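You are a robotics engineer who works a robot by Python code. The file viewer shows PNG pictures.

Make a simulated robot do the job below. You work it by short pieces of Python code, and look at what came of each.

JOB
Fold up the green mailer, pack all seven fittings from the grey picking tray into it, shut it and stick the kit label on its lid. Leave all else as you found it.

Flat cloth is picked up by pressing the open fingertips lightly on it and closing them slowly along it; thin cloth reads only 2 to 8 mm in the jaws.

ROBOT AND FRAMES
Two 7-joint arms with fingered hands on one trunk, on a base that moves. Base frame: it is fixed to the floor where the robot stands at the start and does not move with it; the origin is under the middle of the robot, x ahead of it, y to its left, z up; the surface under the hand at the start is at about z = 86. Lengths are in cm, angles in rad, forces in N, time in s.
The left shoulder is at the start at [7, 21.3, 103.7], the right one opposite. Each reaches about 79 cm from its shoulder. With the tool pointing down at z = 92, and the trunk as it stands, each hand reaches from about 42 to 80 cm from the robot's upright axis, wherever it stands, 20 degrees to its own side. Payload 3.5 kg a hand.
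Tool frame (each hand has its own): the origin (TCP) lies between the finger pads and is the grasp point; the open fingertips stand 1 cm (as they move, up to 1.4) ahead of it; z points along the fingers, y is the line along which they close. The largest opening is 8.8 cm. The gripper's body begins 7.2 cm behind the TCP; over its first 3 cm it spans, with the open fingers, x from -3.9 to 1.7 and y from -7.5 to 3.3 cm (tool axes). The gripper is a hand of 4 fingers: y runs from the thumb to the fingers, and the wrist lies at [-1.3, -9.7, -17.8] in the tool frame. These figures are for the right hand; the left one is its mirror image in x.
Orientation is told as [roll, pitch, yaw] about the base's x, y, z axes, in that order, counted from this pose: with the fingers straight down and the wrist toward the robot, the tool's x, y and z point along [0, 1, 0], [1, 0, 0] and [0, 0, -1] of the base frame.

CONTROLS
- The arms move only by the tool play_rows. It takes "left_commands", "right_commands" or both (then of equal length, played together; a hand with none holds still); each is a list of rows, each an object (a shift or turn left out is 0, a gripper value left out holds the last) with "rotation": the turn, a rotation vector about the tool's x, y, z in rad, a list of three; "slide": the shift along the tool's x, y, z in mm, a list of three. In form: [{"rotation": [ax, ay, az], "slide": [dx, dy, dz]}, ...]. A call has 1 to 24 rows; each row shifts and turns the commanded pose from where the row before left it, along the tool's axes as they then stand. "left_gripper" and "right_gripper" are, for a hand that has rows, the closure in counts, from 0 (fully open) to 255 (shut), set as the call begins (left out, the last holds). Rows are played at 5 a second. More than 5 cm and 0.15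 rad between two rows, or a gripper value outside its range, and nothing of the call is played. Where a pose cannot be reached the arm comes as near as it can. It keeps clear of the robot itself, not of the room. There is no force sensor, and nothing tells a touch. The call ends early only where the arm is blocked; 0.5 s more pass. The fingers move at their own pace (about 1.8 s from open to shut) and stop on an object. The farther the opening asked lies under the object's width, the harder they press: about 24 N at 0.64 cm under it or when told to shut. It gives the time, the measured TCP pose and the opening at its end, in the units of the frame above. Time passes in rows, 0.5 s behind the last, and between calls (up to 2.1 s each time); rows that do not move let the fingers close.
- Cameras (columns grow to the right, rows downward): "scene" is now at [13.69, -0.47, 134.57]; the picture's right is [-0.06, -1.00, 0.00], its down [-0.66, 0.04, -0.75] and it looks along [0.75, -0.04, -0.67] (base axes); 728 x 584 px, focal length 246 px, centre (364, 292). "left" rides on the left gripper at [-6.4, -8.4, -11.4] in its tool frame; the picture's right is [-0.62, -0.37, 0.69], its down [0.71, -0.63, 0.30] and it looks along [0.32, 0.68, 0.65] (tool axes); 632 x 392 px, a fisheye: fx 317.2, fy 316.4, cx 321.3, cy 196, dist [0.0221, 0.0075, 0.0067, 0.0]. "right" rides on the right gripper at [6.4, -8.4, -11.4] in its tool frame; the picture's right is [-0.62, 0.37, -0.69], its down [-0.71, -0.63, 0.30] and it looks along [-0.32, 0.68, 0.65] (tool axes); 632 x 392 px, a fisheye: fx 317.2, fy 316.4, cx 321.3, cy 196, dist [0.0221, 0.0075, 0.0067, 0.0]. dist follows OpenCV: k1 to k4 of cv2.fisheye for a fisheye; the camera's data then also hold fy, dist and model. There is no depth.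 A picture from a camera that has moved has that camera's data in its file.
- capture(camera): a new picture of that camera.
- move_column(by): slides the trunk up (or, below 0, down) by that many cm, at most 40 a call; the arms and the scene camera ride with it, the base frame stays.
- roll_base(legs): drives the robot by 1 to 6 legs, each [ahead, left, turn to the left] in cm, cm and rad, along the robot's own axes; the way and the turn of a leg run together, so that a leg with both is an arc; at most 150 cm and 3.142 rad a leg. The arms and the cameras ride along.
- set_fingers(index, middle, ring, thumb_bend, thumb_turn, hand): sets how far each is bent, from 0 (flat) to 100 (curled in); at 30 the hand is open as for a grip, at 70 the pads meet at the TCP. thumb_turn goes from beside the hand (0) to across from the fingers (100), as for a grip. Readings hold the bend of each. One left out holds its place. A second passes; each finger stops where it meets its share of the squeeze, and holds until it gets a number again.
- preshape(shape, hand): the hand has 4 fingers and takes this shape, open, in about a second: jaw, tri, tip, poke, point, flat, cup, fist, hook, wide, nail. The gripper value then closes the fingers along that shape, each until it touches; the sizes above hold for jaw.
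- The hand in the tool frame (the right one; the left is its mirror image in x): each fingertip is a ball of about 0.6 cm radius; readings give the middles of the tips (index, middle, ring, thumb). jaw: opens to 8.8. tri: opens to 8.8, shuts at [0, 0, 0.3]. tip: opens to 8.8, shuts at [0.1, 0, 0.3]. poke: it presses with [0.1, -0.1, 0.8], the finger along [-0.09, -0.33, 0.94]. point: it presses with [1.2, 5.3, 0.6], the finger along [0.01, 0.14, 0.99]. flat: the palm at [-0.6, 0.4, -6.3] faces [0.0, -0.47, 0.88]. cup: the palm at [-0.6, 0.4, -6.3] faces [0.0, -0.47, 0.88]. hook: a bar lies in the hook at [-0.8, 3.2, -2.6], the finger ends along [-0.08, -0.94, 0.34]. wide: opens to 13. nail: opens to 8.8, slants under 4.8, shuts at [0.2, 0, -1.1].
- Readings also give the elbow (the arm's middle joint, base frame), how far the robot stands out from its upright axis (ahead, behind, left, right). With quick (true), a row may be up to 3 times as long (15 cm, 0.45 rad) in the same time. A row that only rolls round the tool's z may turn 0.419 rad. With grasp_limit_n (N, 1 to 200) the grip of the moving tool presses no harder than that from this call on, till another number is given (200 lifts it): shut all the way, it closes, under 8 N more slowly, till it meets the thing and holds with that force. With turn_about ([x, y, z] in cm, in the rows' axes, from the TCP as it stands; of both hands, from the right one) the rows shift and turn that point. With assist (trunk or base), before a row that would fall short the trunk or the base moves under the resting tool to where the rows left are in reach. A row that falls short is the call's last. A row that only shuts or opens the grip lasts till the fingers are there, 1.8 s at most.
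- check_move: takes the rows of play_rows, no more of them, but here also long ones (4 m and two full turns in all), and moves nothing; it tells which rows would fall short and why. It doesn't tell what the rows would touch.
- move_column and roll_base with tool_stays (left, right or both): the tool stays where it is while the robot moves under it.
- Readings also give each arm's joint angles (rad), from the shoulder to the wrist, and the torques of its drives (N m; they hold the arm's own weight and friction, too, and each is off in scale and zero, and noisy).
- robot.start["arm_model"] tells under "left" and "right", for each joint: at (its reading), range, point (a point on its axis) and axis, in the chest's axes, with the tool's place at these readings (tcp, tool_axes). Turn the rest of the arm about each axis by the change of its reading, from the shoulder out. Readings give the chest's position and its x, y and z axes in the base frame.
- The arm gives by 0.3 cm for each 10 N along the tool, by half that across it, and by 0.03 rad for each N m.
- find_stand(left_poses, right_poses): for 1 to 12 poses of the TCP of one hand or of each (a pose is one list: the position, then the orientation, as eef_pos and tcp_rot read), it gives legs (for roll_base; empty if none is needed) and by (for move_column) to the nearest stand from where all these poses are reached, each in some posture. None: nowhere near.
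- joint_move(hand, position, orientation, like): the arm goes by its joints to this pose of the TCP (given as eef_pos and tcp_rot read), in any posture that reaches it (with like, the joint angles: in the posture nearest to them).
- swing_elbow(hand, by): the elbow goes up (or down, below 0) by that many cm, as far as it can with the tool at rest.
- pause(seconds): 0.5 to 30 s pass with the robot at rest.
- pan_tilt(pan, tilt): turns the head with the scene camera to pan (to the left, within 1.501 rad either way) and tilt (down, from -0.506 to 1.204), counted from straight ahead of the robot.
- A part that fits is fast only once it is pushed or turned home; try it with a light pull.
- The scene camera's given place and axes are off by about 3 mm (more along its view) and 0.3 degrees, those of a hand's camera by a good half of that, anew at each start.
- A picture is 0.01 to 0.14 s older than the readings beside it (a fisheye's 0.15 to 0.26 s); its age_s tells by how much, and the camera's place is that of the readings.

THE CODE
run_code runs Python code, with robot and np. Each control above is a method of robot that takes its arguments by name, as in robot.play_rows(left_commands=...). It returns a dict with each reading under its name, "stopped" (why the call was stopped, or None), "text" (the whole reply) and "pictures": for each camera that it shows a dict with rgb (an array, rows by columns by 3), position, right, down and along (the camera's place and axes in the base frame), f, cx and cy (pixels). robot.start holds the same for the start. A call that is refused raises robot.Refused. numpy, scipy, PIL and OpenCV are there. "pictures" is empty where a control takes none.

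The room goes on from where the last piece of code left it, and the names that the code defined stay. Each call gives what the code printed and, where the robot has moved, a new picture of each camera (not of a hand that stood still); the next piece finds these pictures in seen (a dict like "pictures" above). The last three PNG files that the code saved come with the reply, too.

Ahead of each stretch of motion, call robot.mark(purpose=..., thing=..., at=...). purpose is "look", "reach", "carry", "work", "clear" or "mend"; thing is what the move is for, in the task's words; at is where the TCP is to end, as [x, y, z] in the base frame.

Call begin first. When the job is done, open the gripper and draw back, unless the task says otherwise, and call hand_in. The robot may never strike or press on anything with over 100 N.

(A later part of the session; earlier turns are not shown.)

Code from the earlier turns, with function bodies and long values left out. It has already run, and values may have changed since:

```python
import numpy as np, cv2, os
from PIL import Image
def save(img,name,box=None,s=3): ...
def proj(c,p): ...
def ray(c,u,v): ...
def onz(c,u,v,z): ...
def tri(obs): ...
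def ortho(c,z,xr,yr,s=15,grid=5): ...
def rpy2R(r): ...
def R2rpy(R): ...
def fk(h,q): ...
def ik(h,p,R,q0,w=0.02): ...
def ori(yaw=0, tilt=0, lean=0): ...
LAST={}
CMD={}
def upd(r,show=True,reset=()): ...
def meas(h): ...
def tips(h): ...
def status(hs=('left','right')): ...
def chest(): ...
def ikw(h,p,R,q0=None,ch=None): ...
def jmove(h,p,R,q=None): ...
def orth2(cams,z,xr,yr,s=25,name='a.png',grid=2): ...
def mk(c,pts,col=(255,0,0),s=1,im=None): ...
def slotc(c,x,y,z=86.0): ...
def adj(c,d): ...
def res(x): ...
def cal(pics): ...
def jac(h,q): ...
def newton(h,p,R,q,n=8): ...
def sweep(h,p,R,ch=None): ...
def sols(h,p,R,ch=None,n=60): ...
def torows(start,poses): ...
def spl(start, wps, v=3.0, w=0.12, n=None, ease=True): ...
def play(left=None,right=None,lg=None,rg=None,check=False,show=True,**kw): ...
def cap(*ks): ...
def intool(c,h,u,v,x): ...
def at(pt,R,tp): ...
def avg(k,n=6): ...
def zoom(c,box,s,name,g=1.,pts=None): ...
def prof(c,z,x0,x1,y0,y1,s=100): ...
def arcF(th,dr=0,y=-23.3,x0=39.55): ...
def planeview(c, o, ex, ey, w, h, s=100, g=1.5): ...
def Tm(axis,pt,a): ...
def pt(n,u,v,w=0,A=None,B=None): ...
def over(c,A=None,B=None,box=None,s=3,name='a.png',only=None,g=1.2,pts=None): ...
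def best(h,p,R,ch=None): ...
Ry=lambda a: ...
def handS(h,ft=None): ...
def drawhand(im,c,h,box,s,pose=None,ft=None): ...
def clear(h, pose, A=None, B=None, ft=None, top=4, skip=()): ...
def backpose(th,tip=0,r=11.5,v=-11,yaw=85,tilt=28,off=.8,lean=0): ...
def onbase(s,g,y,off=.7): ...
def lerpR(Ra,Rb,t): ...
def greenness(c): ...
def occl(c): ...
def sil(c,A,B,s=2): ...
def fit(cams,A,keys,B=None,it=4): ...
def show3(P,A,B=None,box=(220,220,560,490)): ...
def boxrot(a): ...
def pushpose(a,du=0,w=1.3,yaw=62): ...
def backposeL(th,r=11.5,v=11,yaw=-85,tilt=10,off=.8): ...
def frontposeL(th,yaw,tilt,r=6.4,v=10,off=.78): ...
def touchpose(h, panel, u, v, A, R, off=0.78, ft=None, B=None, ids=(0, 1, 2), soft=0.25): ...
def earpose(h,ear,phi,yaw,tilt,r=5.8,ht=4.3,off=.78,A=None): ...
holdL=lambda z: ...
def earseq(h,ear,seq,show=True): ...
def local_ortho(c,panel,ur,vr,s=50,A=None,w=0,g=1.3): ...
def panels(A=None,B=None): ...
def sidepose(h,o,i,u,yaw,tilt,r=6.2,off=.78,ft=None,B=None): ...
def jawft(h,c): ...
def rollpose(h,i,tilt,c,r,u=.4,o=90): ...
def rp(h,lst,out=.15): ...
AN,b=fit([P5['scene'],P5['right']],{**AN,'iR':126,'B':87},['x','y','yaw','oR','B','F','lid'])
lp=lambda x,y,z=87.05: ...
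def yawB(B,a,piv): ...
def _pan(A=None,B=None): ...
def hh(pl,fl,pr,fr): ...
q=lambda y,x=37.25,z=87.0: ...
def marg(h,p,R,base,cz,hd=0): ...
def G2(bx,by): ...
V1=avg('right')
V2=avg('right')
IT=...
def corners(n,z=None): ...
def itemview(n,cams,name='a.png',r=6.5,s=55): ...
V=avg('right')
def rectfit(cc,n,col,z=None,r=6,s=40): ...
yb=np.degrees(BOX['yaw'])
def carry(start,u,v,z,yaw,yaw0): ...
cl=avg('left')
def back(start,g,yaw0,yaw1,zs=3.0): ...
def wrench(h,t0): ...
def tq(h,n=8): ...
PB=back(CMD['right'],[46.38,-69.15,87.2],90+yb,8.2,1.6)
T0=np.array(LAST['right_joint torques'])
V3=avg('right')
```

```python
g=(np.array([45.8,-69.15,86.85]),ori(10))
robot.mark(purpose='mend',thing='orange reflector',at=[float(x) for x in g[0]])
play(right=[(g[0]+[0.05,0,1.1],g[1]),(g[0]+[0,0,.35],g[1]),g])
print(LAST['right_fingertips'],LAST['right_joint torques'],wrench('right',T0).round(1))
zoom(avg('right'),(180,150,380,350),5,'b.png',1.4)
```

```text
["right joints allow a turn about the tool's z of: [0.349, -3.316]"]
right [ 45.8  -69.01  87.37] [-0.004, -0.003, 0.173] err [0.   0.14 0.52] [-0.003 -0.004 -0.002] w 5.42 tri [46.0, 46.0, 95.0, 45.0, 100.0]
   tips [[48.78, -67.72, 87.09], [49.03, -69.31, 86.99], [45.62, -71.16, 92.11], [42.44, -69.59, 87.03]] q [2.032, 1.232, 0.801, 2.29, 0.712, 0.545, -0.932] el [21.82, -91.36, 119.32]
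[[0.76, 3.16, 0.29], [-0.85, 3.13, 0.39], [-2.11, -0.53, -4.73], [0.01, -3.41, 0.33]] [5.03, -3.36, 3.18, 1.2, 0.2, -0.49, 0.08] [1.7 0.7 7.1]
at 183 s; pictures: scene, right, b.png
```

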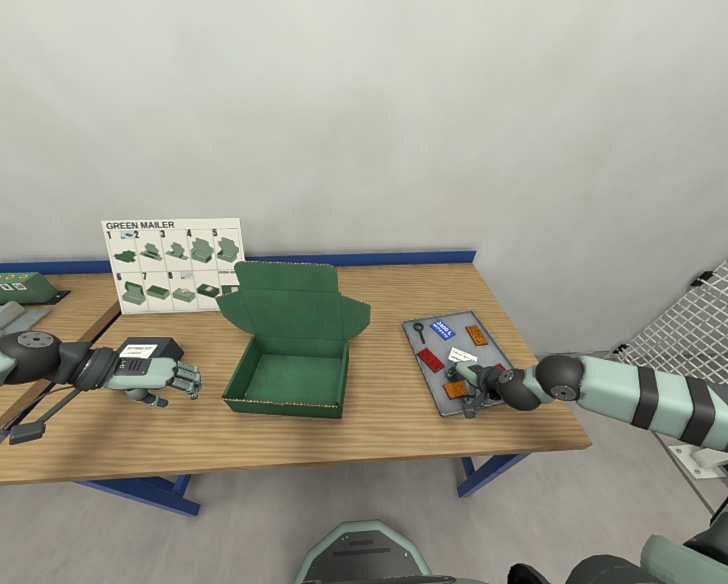

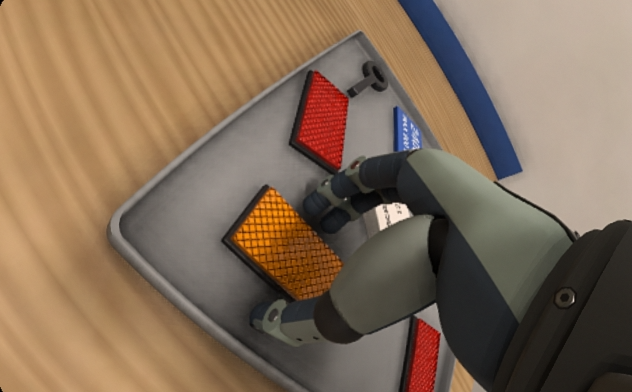

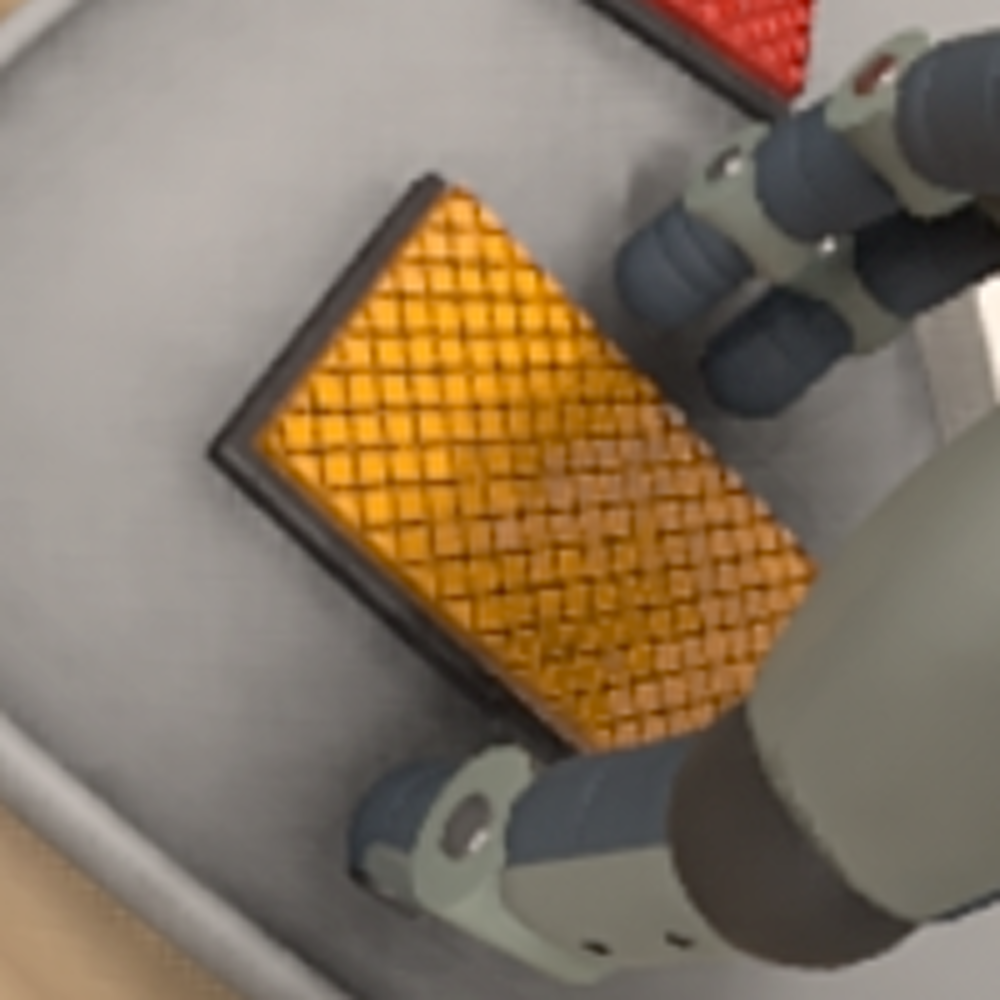

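```python
g1=(g[0]+[0,0,.12],g[1])
play(right=[g1]*5,rg=255,grasp_limit_n=12);print(LAST['right_fingertips'],wrench('right',T0).round(1))
zoom(avg('right'),(180,150,380,350),5,'a.png',1.4)
```

```text
["right joints allow a turn about the tool's z of: [0.349, -3.316]"]
right [ 45.94 -68.99  87.43] [0.0, -0.012, 0.175] err [0.14 0.16 0.46] [ 0.002 -0.012  0.   ] w 3.23 tri [57.0, 58.0, 95.0, 51.0, 100.0]
   tips [[47.61, -67.94, 87.06], [47.97, -69.44, 87.02], [45.73, -71.17, 92.15], [43.13, -69.46, 87.06]] q [2.032, 1.239, 0.801, 2.293, 0.703, 0.55, -0.937] el [21.45, -91.34, 119.27]
[[0.74, 1.82, 0.39], [-0.8, 1.91, 0.43], [-2.11, -0.53, -4.73], [0.03, -2.85, 0.34]] [4.1 1.8 6.3]
at 185 s; pictures: scene, right, a.png
```

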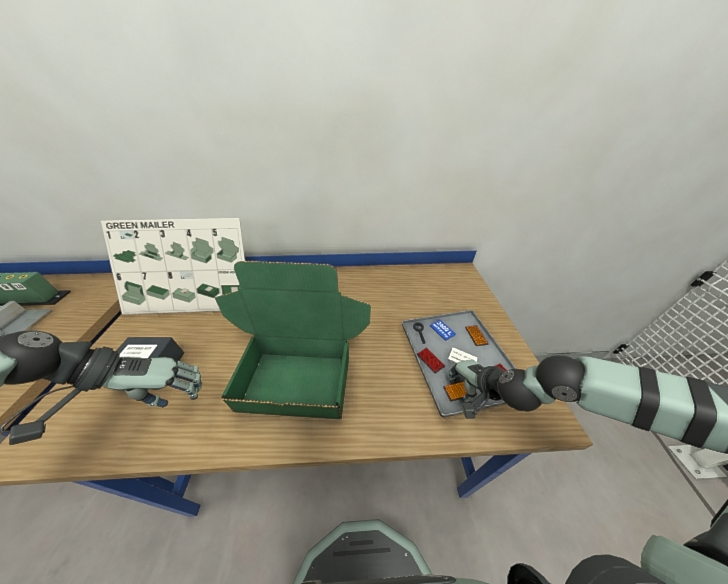

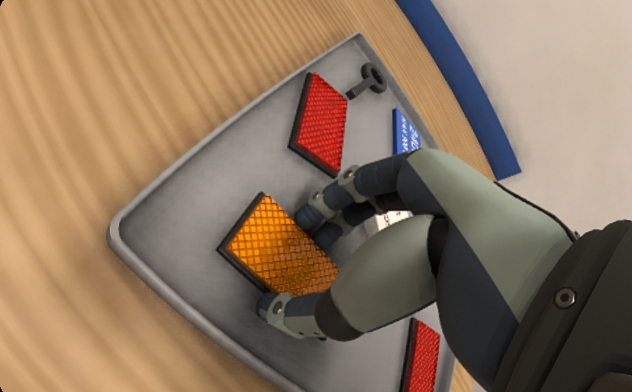

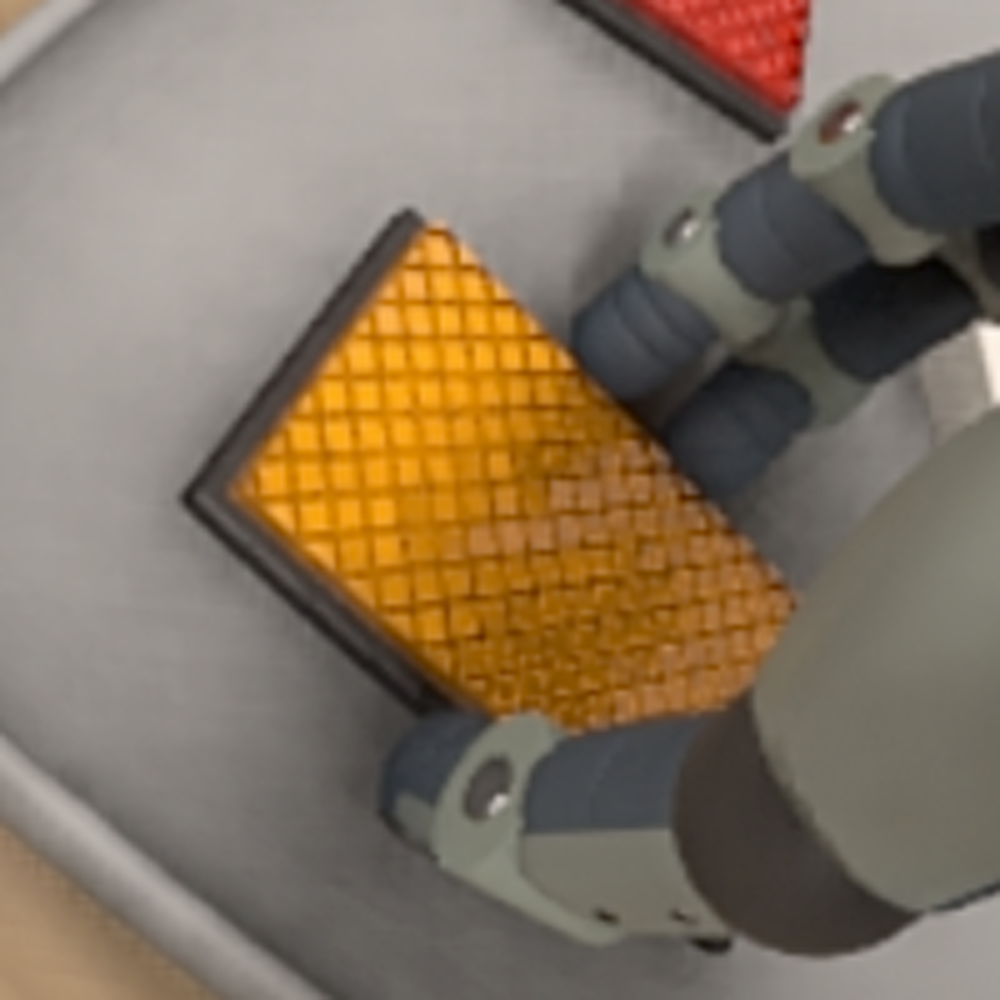

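```python
robot.mark(purpose='carry',thing='orange reflector',at=[float(x) for x in pt('base',0,5.8,1.2)])
play(right=[(g1[0]+[0,0,z],g[1]) for z in (.6,1.4,2.2,3.0)]);print(LAST['right_fingertips'])
zoom(avg('right'),(180,150,380,350),5,'a.png',1.4)
```

```text
["right joints allow a turn about the tool's z of: [4.189, -3.316]"]
right [ 45.85 -69.12  89.95] [-0.003, -0.004, 0.174] err [ 0.05  0.03 -0.02] [-0.002 -0.004 -0.001] w 2.21 tri [67.0, 65.0, 100.0, 58.0, 100.0]
   tips [[46.69, -68.28, 89.74], [47.14, -69.76, 89.79], [45.81, -71.25, 95.18], [44.22, -69.35, 89.82]] q [2.129, 1.244, 0.824, 2.327, 0.827, 0.487, -0.853] el [20.97, -91.46, 120.22]
[[0.68, 0.97, 0.21], [-0.85, 1.16, 0.17], [-2.11, -0.39, -5.23], [0.06, -1.64, 0.12]]
at 186 s; pictures: scene, right, a.png
```

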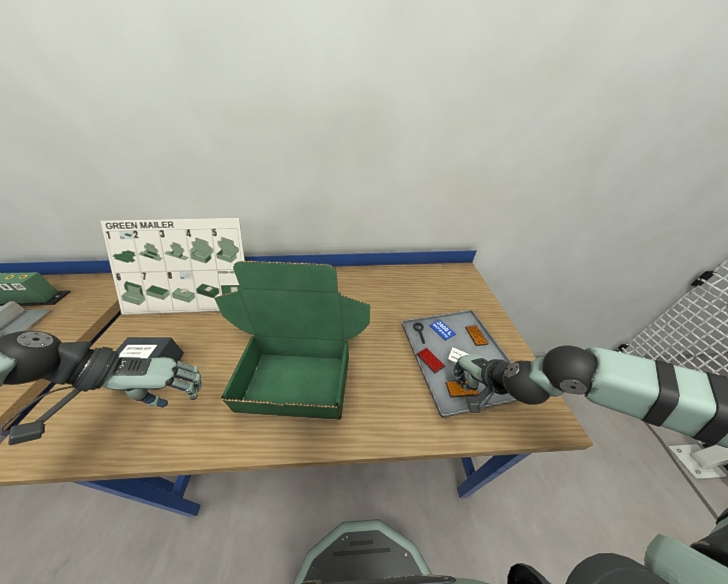

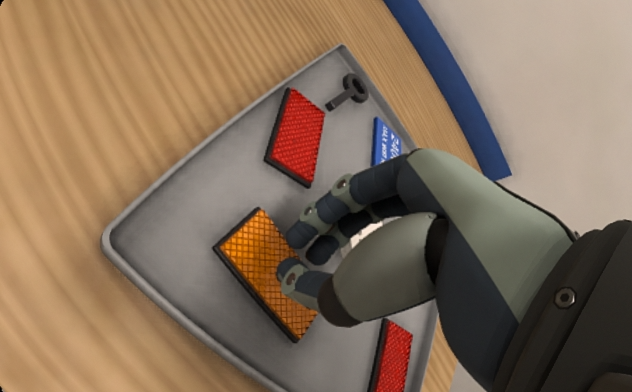

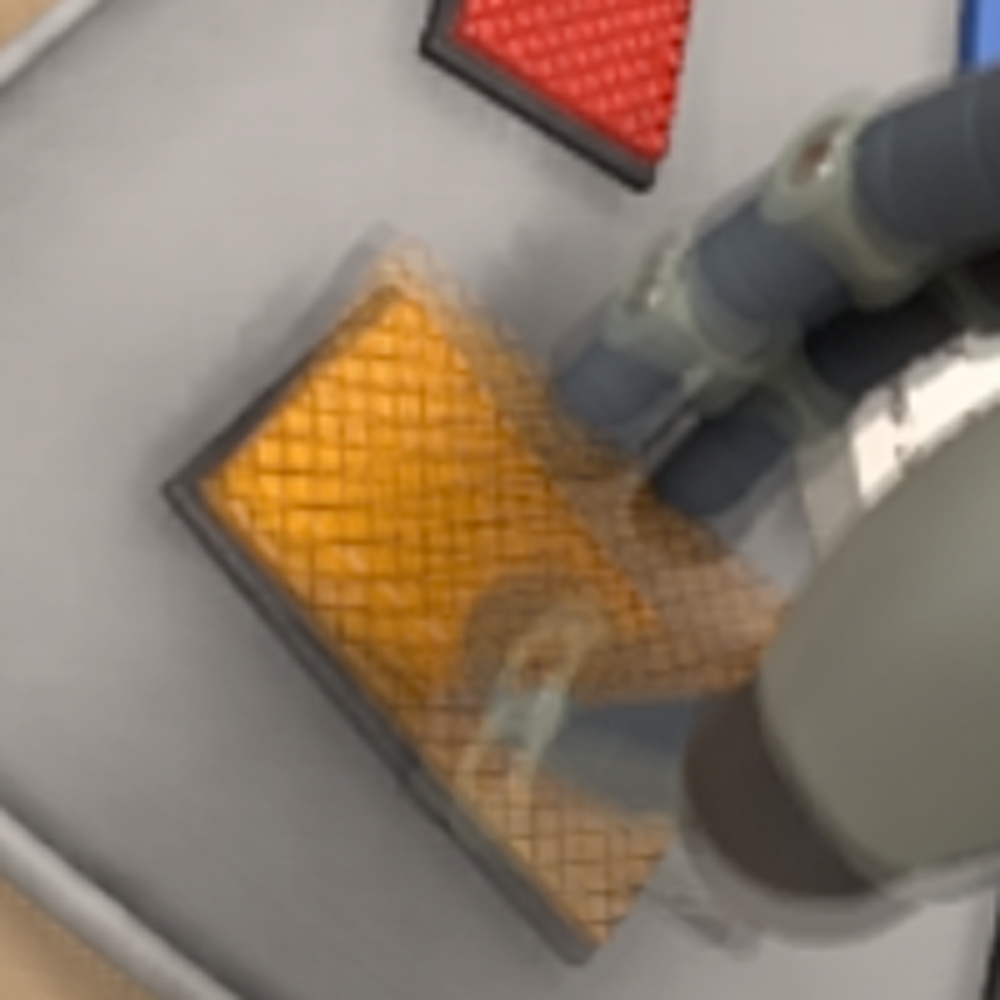

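```python
robot.mark(purpose='mend',thing='orange reflector',at=[45.5,-69.2,88.0])
upd(robot.preshape(shape='nail',hand='right'),False);print(LAST['right_fingertips'],LAST['right_grip_width'])
V4=avg('right');IT['o1']['c']=(45.3,-69.2);print(rectfit(V4,'o1','o',86.95),rectfit(V4,'r1','r',86.95));itemview('o1',[V4]);zoom(V4,(140,120,420,380),3.6,'b.png',1.4)
```

```text
[[0.22, 4.78, 0.15], [-0.79, -0.45, -3.61], [-2.01, -0.64, -4.73], [0.01, -4.68, 0.18]] 7.75
[ 45.84 -69.81   6.35   3.8   90.  ] [ 54.57 -64.26   7.28   3.73  30.77]
at 188 s; pictures: scene, right, a.png, b.png
```

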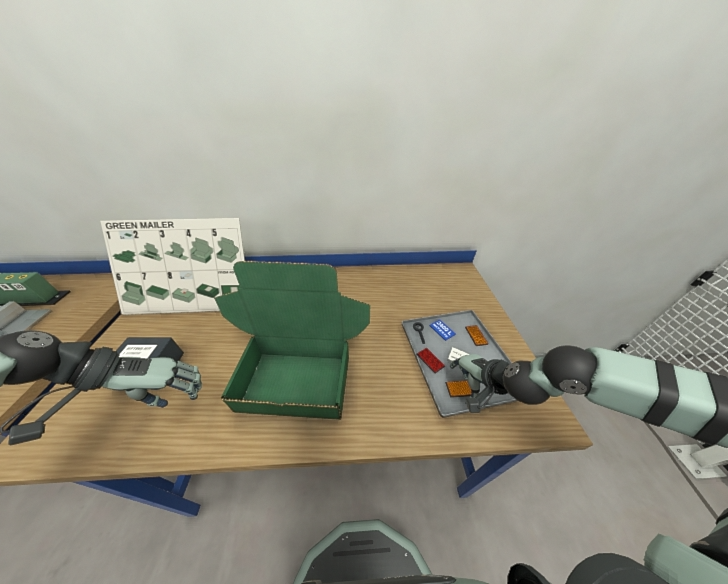

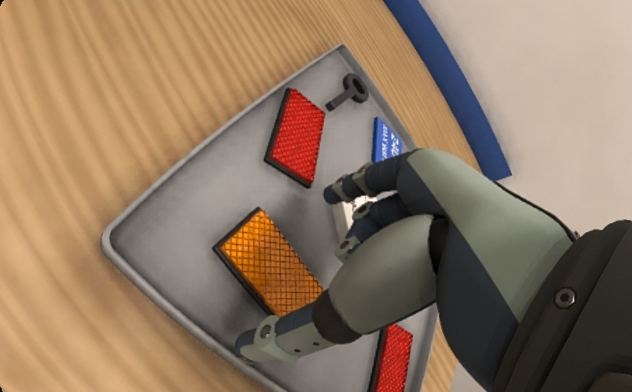

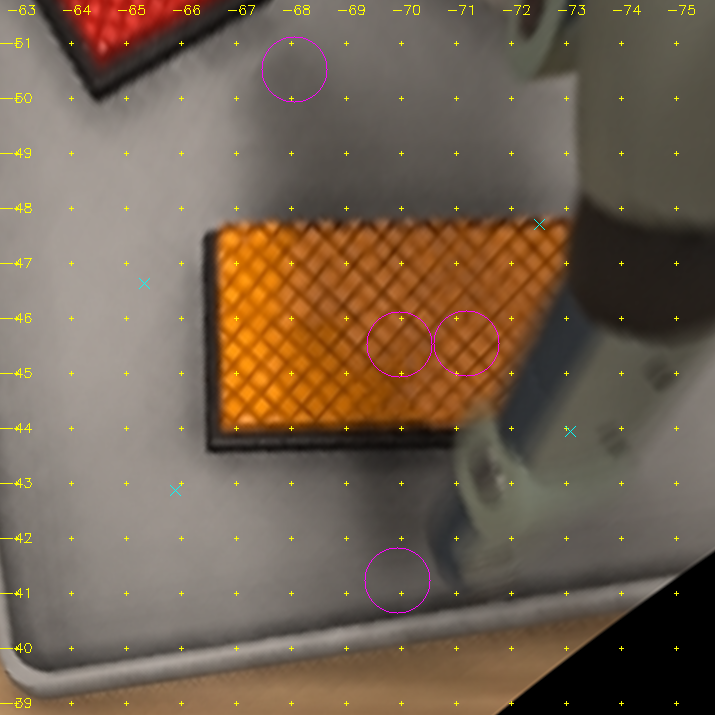

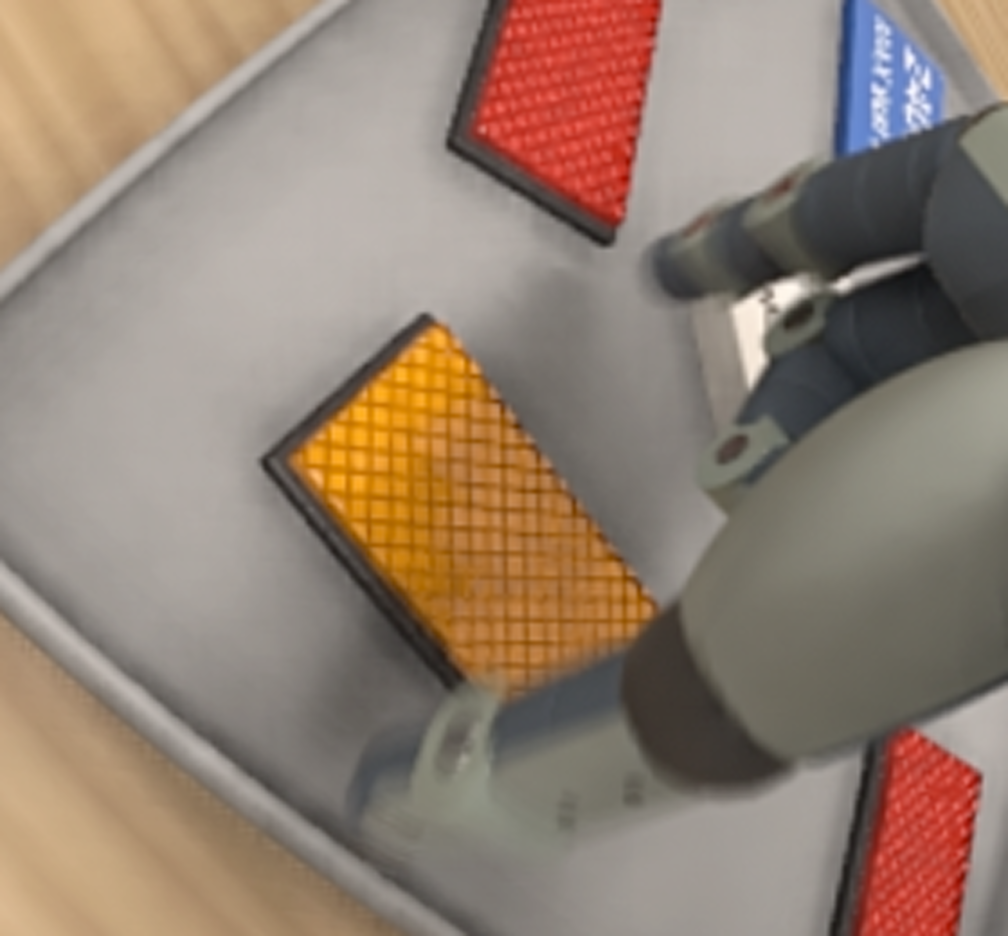

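```python
IT['o1'].update(c=(45.87,-70.27),a=90.7);FL=86.33
gx=np.array([45.9,-70.27,0]);Rg=ori(.7)
play(right=[(gx+[0,.8,89.8],ori(7)),(gx+[0,.4,89.4],ori(3.5)),(gx+[0,0,88.6],Rg),(gx+[0,0,87.6],Rg)],rg=116)
print(LAST['right_fingertips'],LAST['right_grip_width']);T0=np.array(LAST['right_joint torques'])
c=cap('right','left');itemview('o1',[c['right']]);zoom(c['right'],(180,150,400,370),4.5,'b.png',1.4);zoom(avg('left'),(250,0,350,70),10,'c.png',1.3)
```

```text
["right joints allow a turn about the tool's z of: [4.014, -3.491]"]
right [ 45.8  -70.26  87.5 ] [0.0, 0.0, 0.01] err [-0.1   0.01 -0.1 ] [ 0.     0.    -0.002] w 4.75 nail [57.0, 93.0, 95.0, 38.0, 100.0]
   tips [[48.63, -70.26, 88.64], [45.47, -70.96, 91.48], [45.18, -72.28, 92.23], [42.71, -70.12, 88.38]] q [2.03, 1.203, 0.827, 2.306, 0.834, 0.618, -0.693] el [22.59, -91.04, 119.75]
[[-0.03, 2.83, -1.14], [-0.7, -0.34, -3.98], [-2.01, -0.64, -4.73], [0.17, -3.09, -0.88]] 4.75
at 191 s; pictures: scene, right, a.png, b.png, c.png
```

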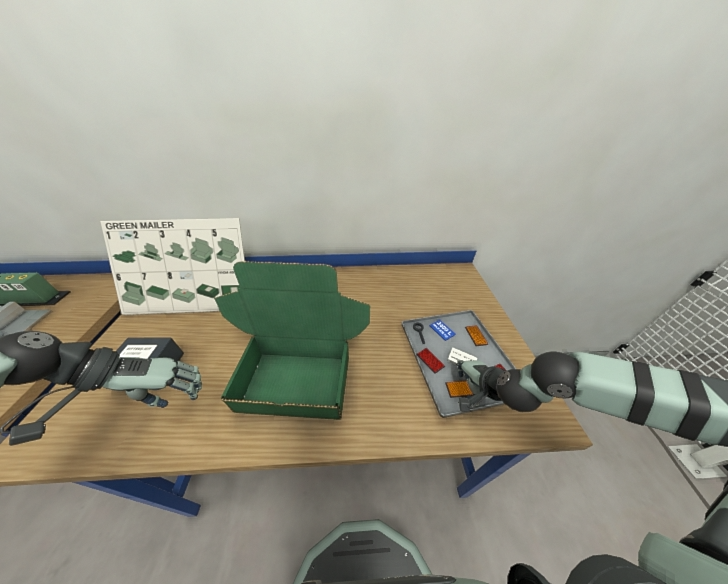

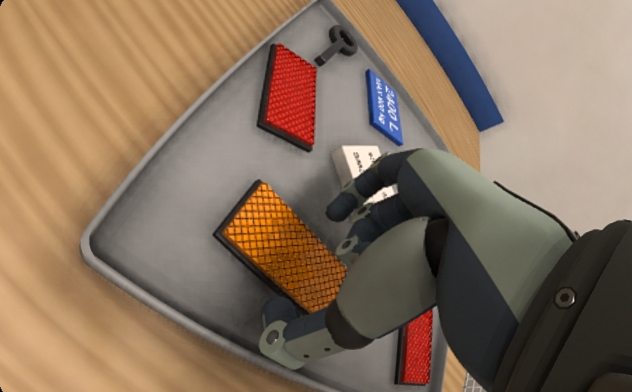

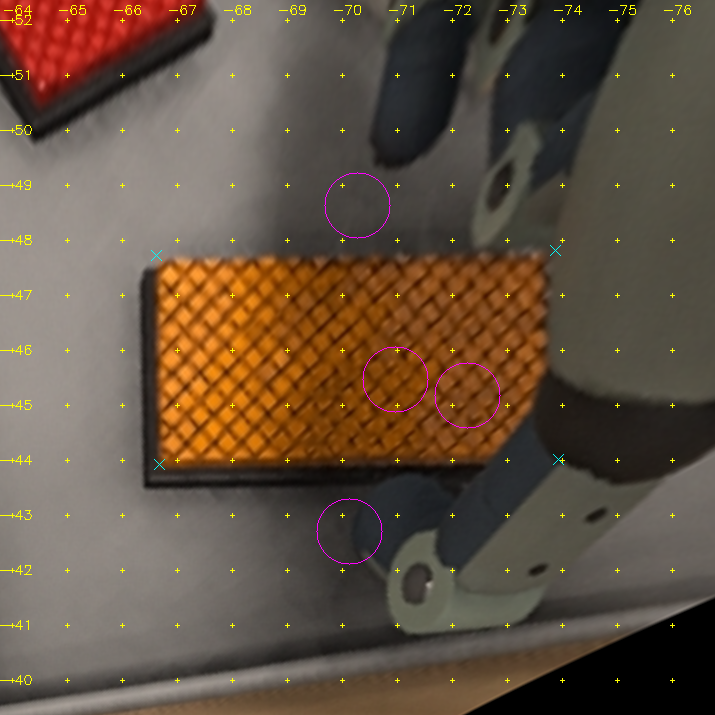

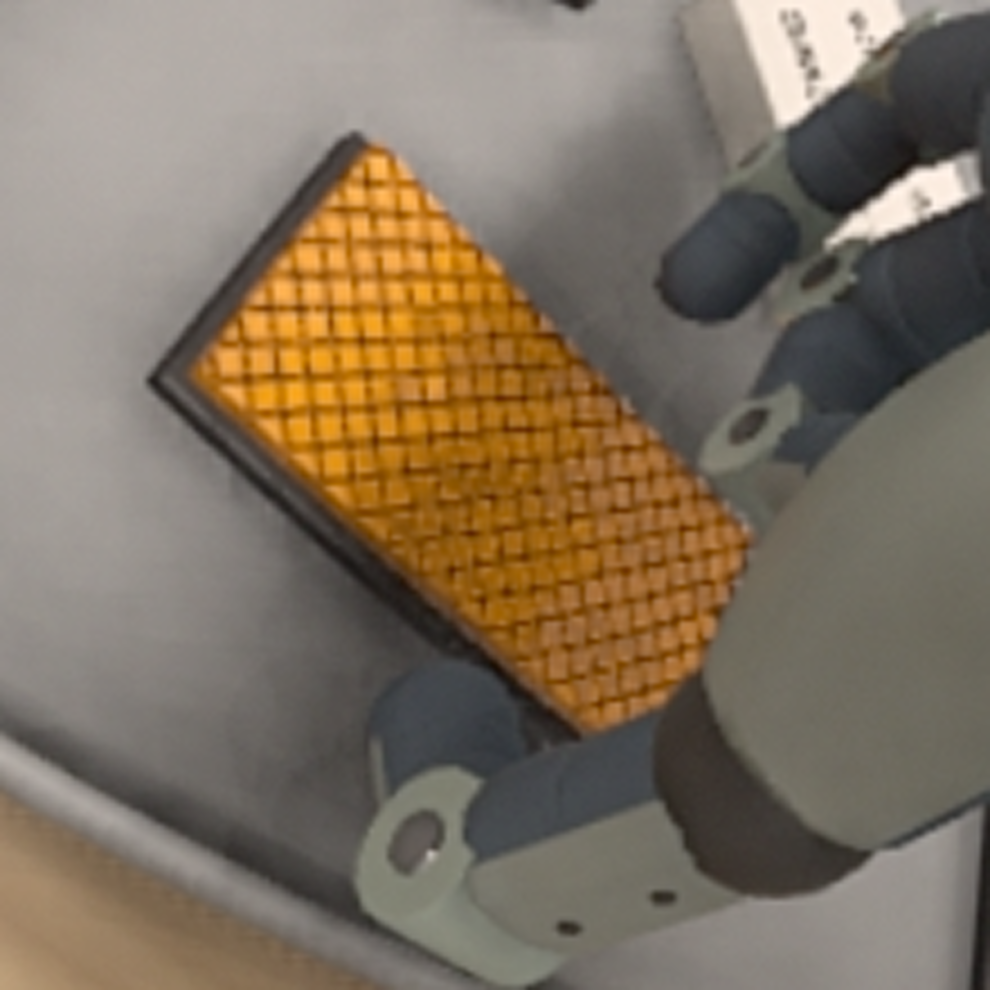

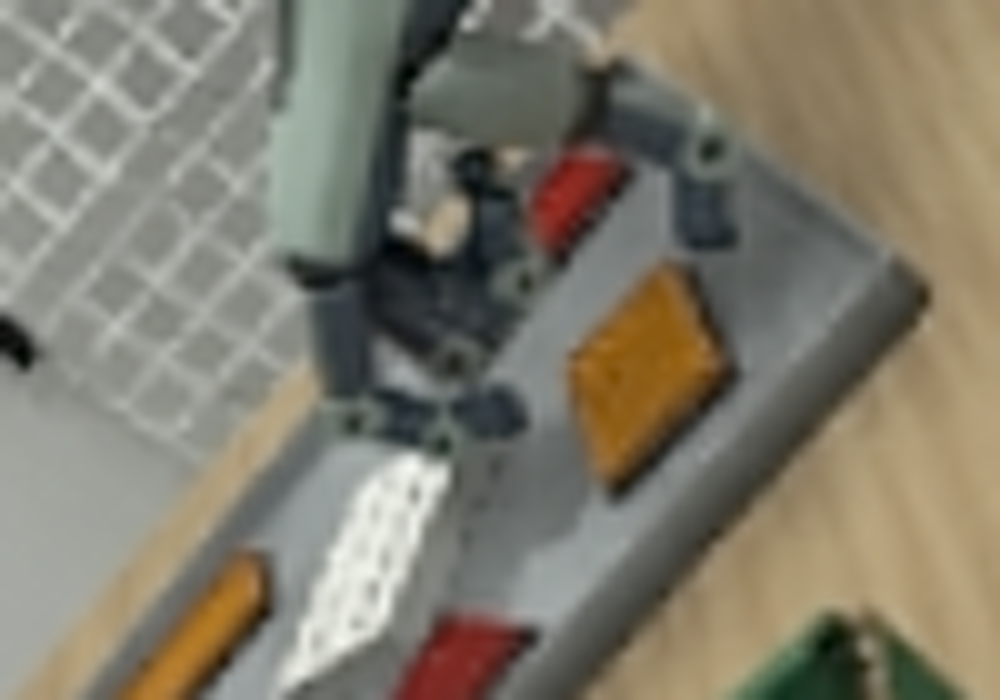

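```python
cc=c['right'];p,R=meas('right')
def intool(cc,u,v,x,h='right'):
    p,R=meas(h);o=R.T@(cc['position']-p);d=R.T@ray(cc,u,v);return (o+d*(x-o[0])/d[0]).round(2)
Z=lambda a,b:(180+a/4.5-.5,150+b/4.5-.5)
print('thumb joint',intool(cc,*Z(415,838),.85),'outer',intool(cc,*Z(358,870),.85),intool(cc,*Z(385,915),.8),'ball',intool(cc,*Z(445,735),.17))
print('index dip',intool(cc,*Z(755,157),.6),'pip',intool(cc,*Z(875,60),.7),'ball',intool(cc,*Z(708,272),0))
Cs=[V2,V1,V4]
orth2([V4,V2],87.75,(38,50),(-78,-59),s=38,name='a.png',grid=1)
```

```text
thumb joint [ 0.85 -5.1  -2.58] outer [ 0.85 -5.42 -2.07] [ 0.8  -5.74 -2.63] ball [ 0.17 -3.63 -1.1 ]
index dip [ 0.6   3.81 -1.92] pip [ 0.7   4.68 -3.47] ball [ 0.    2.76 -1.16]
at 191 s; pictures: a.png
```

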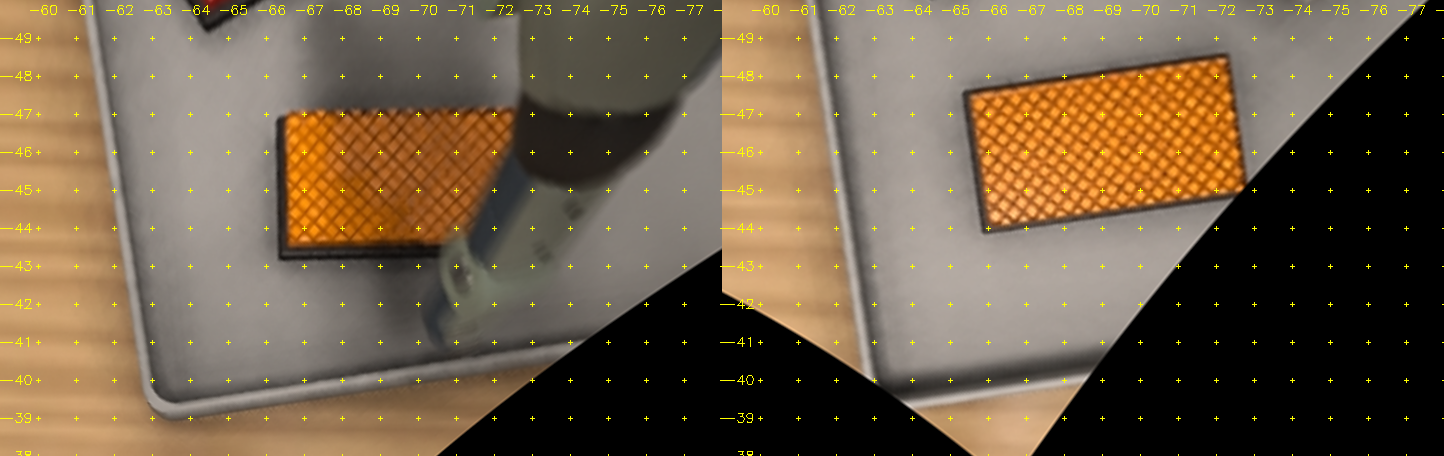

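```python
NM=np.array([.07,-.13,-1.01])   # middle between the nail tips, tool frame
def ng(x,y,z,yaw): return at([x,y,z],ori(yaw,-2.5),NM)
x,y,yw=45.87,-70.25,.7;zg=86.78
robot.mark(purpose='mend',thing='orange reflector',at=[float(v) for v in ng(x,y,zg,yw)[0]])
play(right=[ng(x,y,87.7,yw),ng(x,y,87.1,yw),ng(x,y,zg,yw)]);print(wrench('right',T0).round(1))
play(right=[ng(x,y,zg,yw)]*5,rg=255,grasp_limit_n=5);print(LAST['right_fingertips'],wrench('right',T0).round(1))
c=cap('right');zoom(c['right'],(180,150,400,370),4.5,'b.png',1.4)
```

```text
["right joints allow a turn about the tool's z of: [4.014, -3.491]"]
right [ 45.9  -70.16  86.01] [-0.002, 0.035, 0.009] err [-0.06  0.16  0.24] [-0.002 -0.009 -0.003] w 4.87 nail [55.0, 93.0, 95.0, 38.0, 100.0]
   tips [[48.98, -70.11, 87.01], [45.72, -70.85, 89.93], [45.44, -72.16, 90.76], [42.81, -70.17, 87.22]] q [1.988, 1.164, 0.813, 2.26, 0.801, 0.604, -0.702] el [23.4, -90.64, 119.66]
[-0.4 -1.2  5.7]
["right joints allow a turn about the tool's z of: [4.014, -3.491]"]
right [ 45.97 -70.13  86.03] [-0.001, 0.036, 0.01] err [0.01 0.19 0.26] [-0.001 -0.008 -0.002] w 3.45 nail [64.0, 97.0, 98.0, 42.0, 100.0]
   tips [[48.25, -69.97, 87.03], [45.81, -70.8, 90.45], [45.63, -72.25, 91.03], [43.48, -70.15, 87.22]] q [1.986, 1.162, 0.813, 2.26, 0.798, 0.606, -0.702] el [23.46, -90.49, 119.8]
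[[0.14, 2.24, -1.08], [-0.67, -0.33, -4.41], [-2.12, -0.54, -4.98], [0.0, -2.53, -1.1]] [-1.2 -0.9  6.2]
at 193 s; pictures: scene, right, b.png
```

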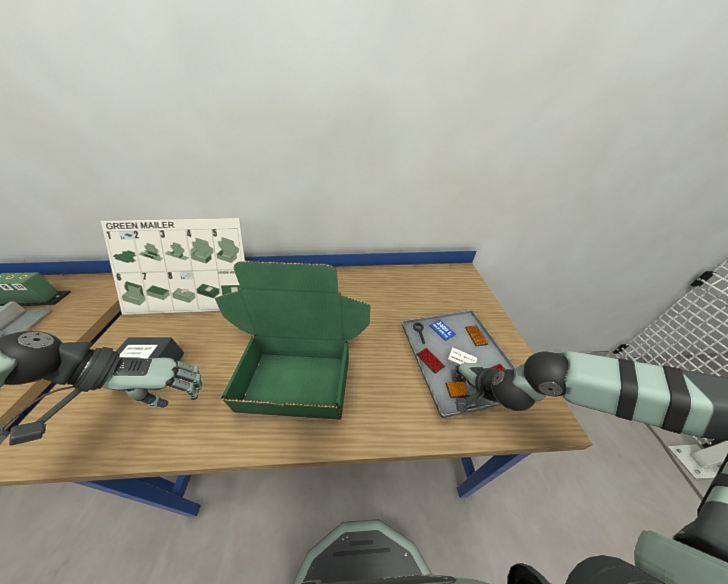

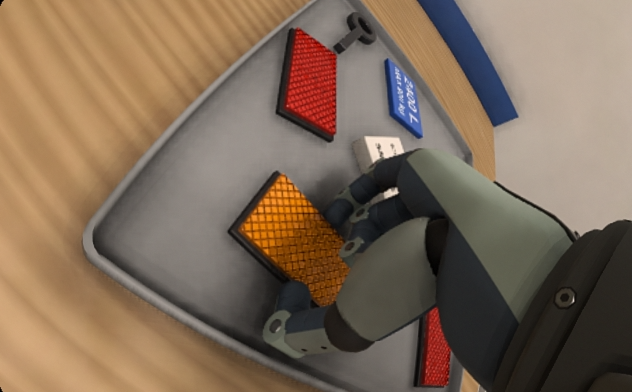

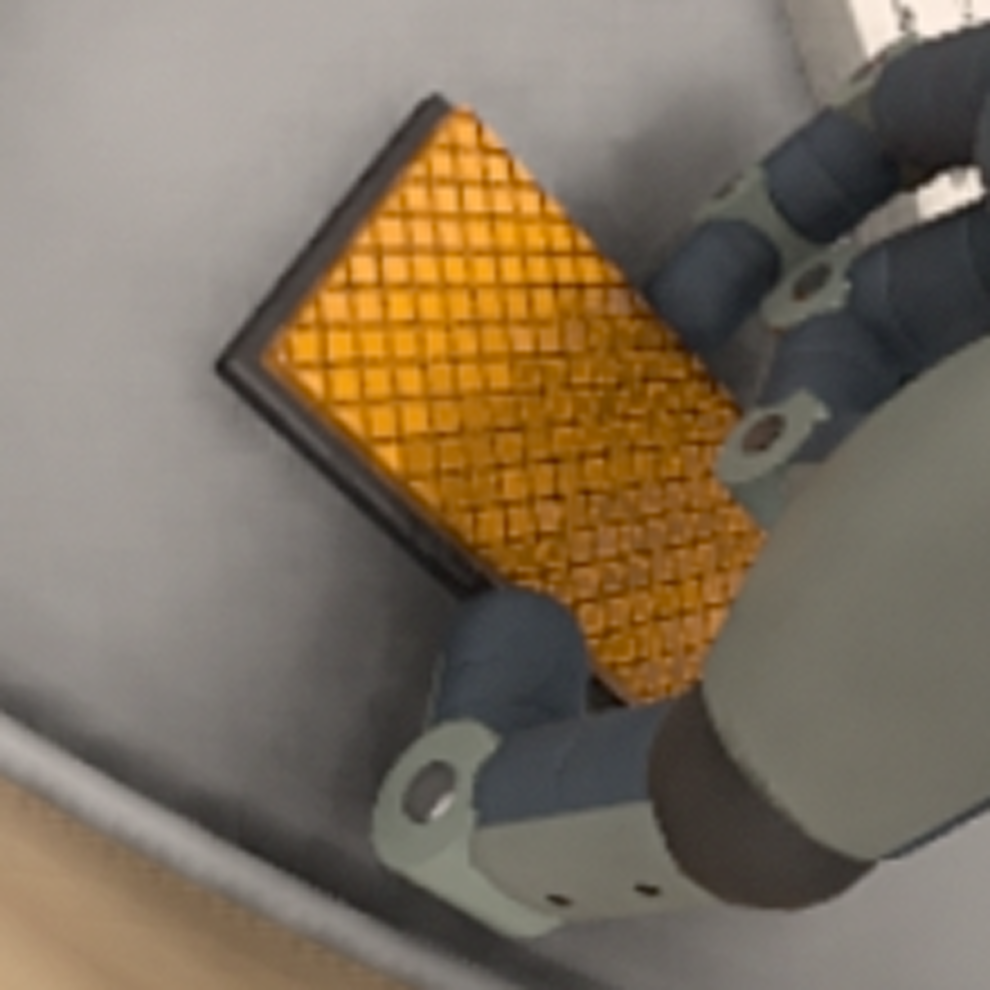

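```python
robot.mark(purpose='carry',thing='orange reflector',at=[float(v) for v in pt('base',0,5.8,0)])
play(right=[ng(x,y,zg+z,yw) for z in (.7,1.5,2.3)]);print(LAST['right_fingertips'])
ims=[]
for k in range(4):
    cc=cap('right')['right'];print(LAST['clock'],LAST['right_grip_width']);ims.append(zoom(cc,(180,150,400,370),2.5,None,1.4))
Image.fromarray(np.vstack([np.hstack(ims[:2]),np.hstack(ims[2:])])).save('a.png')
zoom(avg('left'),(250,0,350,70),10,'c.png',1.3)
```

```text
["right joints allow a turn about the tool's z of: [4.014, -3.491]"]
right [ 46.06 -70.29  88.16] [-0.001, 0.041, 0.011] err [0.1  0.03 0.09] [-0.001 -0.003 -0.001] w 3.38 nail [63.0, 99.0, 100.0, 43.0, 100.0]
   tips [[48.4, -70.16, 89.13], [46.08, -70.96, 92.85], [45.89, -72.39, 93.55], [43.78, -70.15, 89.36]] q [2.065, 1.171, 0.829, 2.285, 0.885, 0.55, -0.649] el [23.01, -90.62, 120.26]
[[0.1, 2.3, -1.07], [-0.67, -0.18, -4.69], [-2.1, -0.41, -5.38], [0.16, -2.33, -1.11]]
194.5 3.38
194.5 3.38
194.5 3.38
194.5 3.38
at 194 s; pictures: scene, right, a.png, c.png
```

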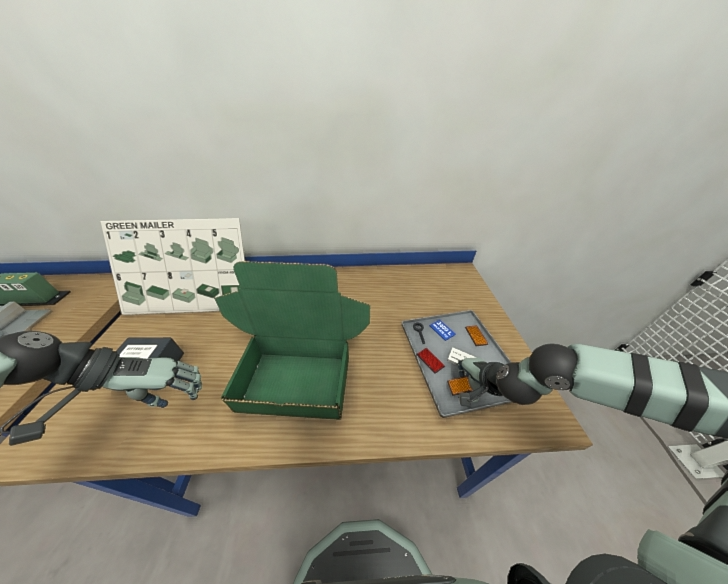

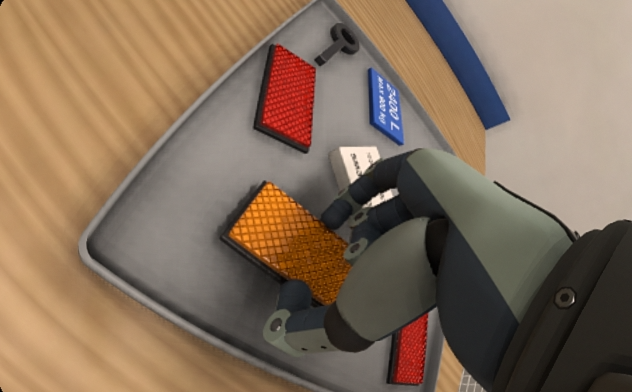

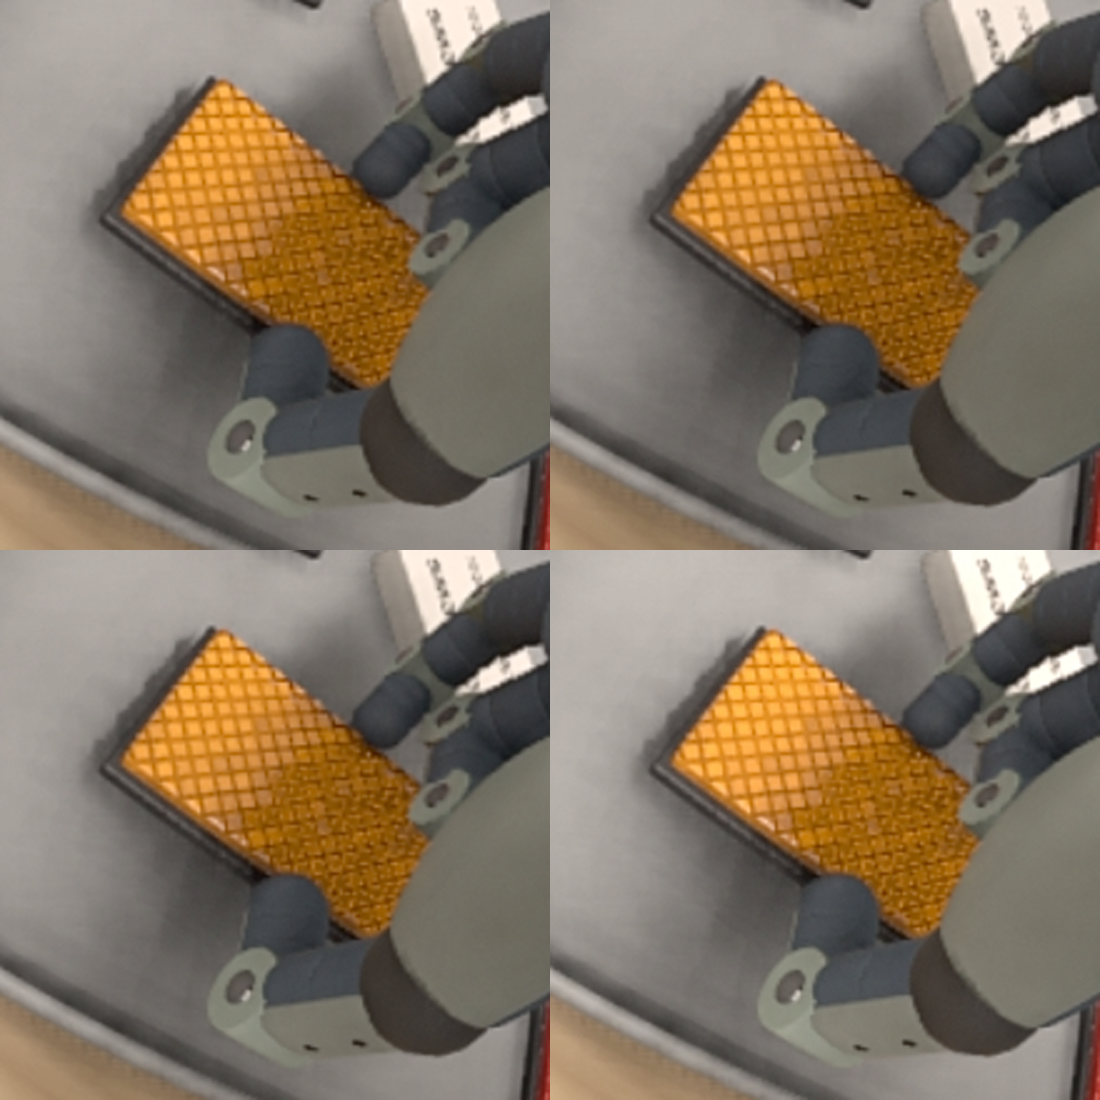

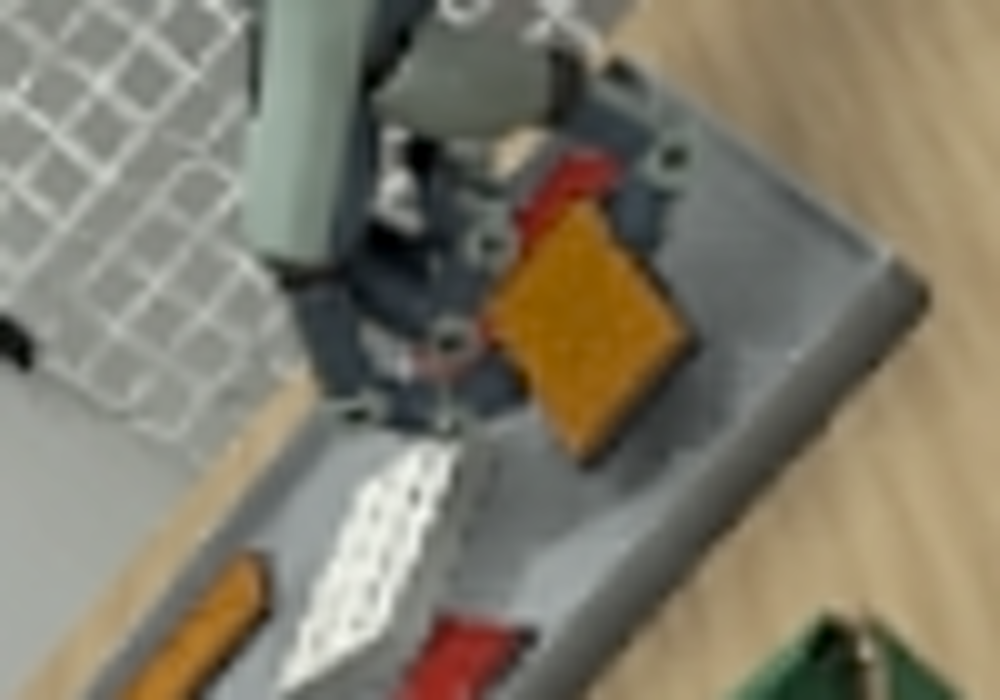

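```python
def bpt(u,v): return pt('base',u,v,0)[:2]
def ncarry(start,p0,u,v,zend,yaw0,yaw):
    tx,ty=bpt(u,v);ym=lambda t:yaw0+(yaw-yaw0)*t;x,y,z=p0
    W=[ng(x,y,z+2.2,ym(0.02)),ng(x*.5+47.5*.5,min(y+10,-56),96.8,ym(.27)),ng(47.3,-44,99.3,ym(.6)),ng(tx-.6,ty-(3.5 if v>0 else 1.2),97,ym(.97)),ng(tx,ty,zend+2.4,yaw),ng(tx,ty,zend,yaw)]
    return spl(start,W,v=4.2,w=.13)
def chk(P,ft=None,skip=('base',)):
    L=[clear('right',q_,AN,ft=ft,top=1,skip=skip) for q_ in P];print(len(P),sorted(L,key=lambda s:float(s.split(':')[1]))[:2])
PC=ncarry(CMD['right'],(x,y,zg+2.3),0,5.3,90.3,yw,90+yb);chk(PC[2:])
play(right=PC);print(LAST['right_fingertips'])
c=cap();zoom(c['right'],(140,100,440,392),3.4,'a.png',1.5)
```

```text
15 ['index/iL-:1.5', 'index/iL-:1.7']
["right joints allow a turn about the tool's z of: [1.047, -0.349]"]
right [ 50.7  -21.89  89.28] [-0.001, 0.048, 1.45] err [-0.06  0.11 -0.01] [-0.004 -0.    -0.001] w 3.33 nail [65.0, 99.0, 100.0, 42.0, 100.0]
   tips [[50.91, -19.67, 90.24], [51.37, -21.93, 93.97], [52.76, -22.29, 94.68], [50.39, -24.33, 90.47]] q [1.759, -0.281, 1.077, 1.058, 0.518, -0.379, -1.381] el [37.78, -53.6, 119.67]
[[0.06, 2.18, -1.07], [-0.67, -0.18, -4.69], [-2.1, -0.41, -5.38], [0.01, -2.51, -1.07]]
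at 199 s; pictures: scene, right, a.png
```

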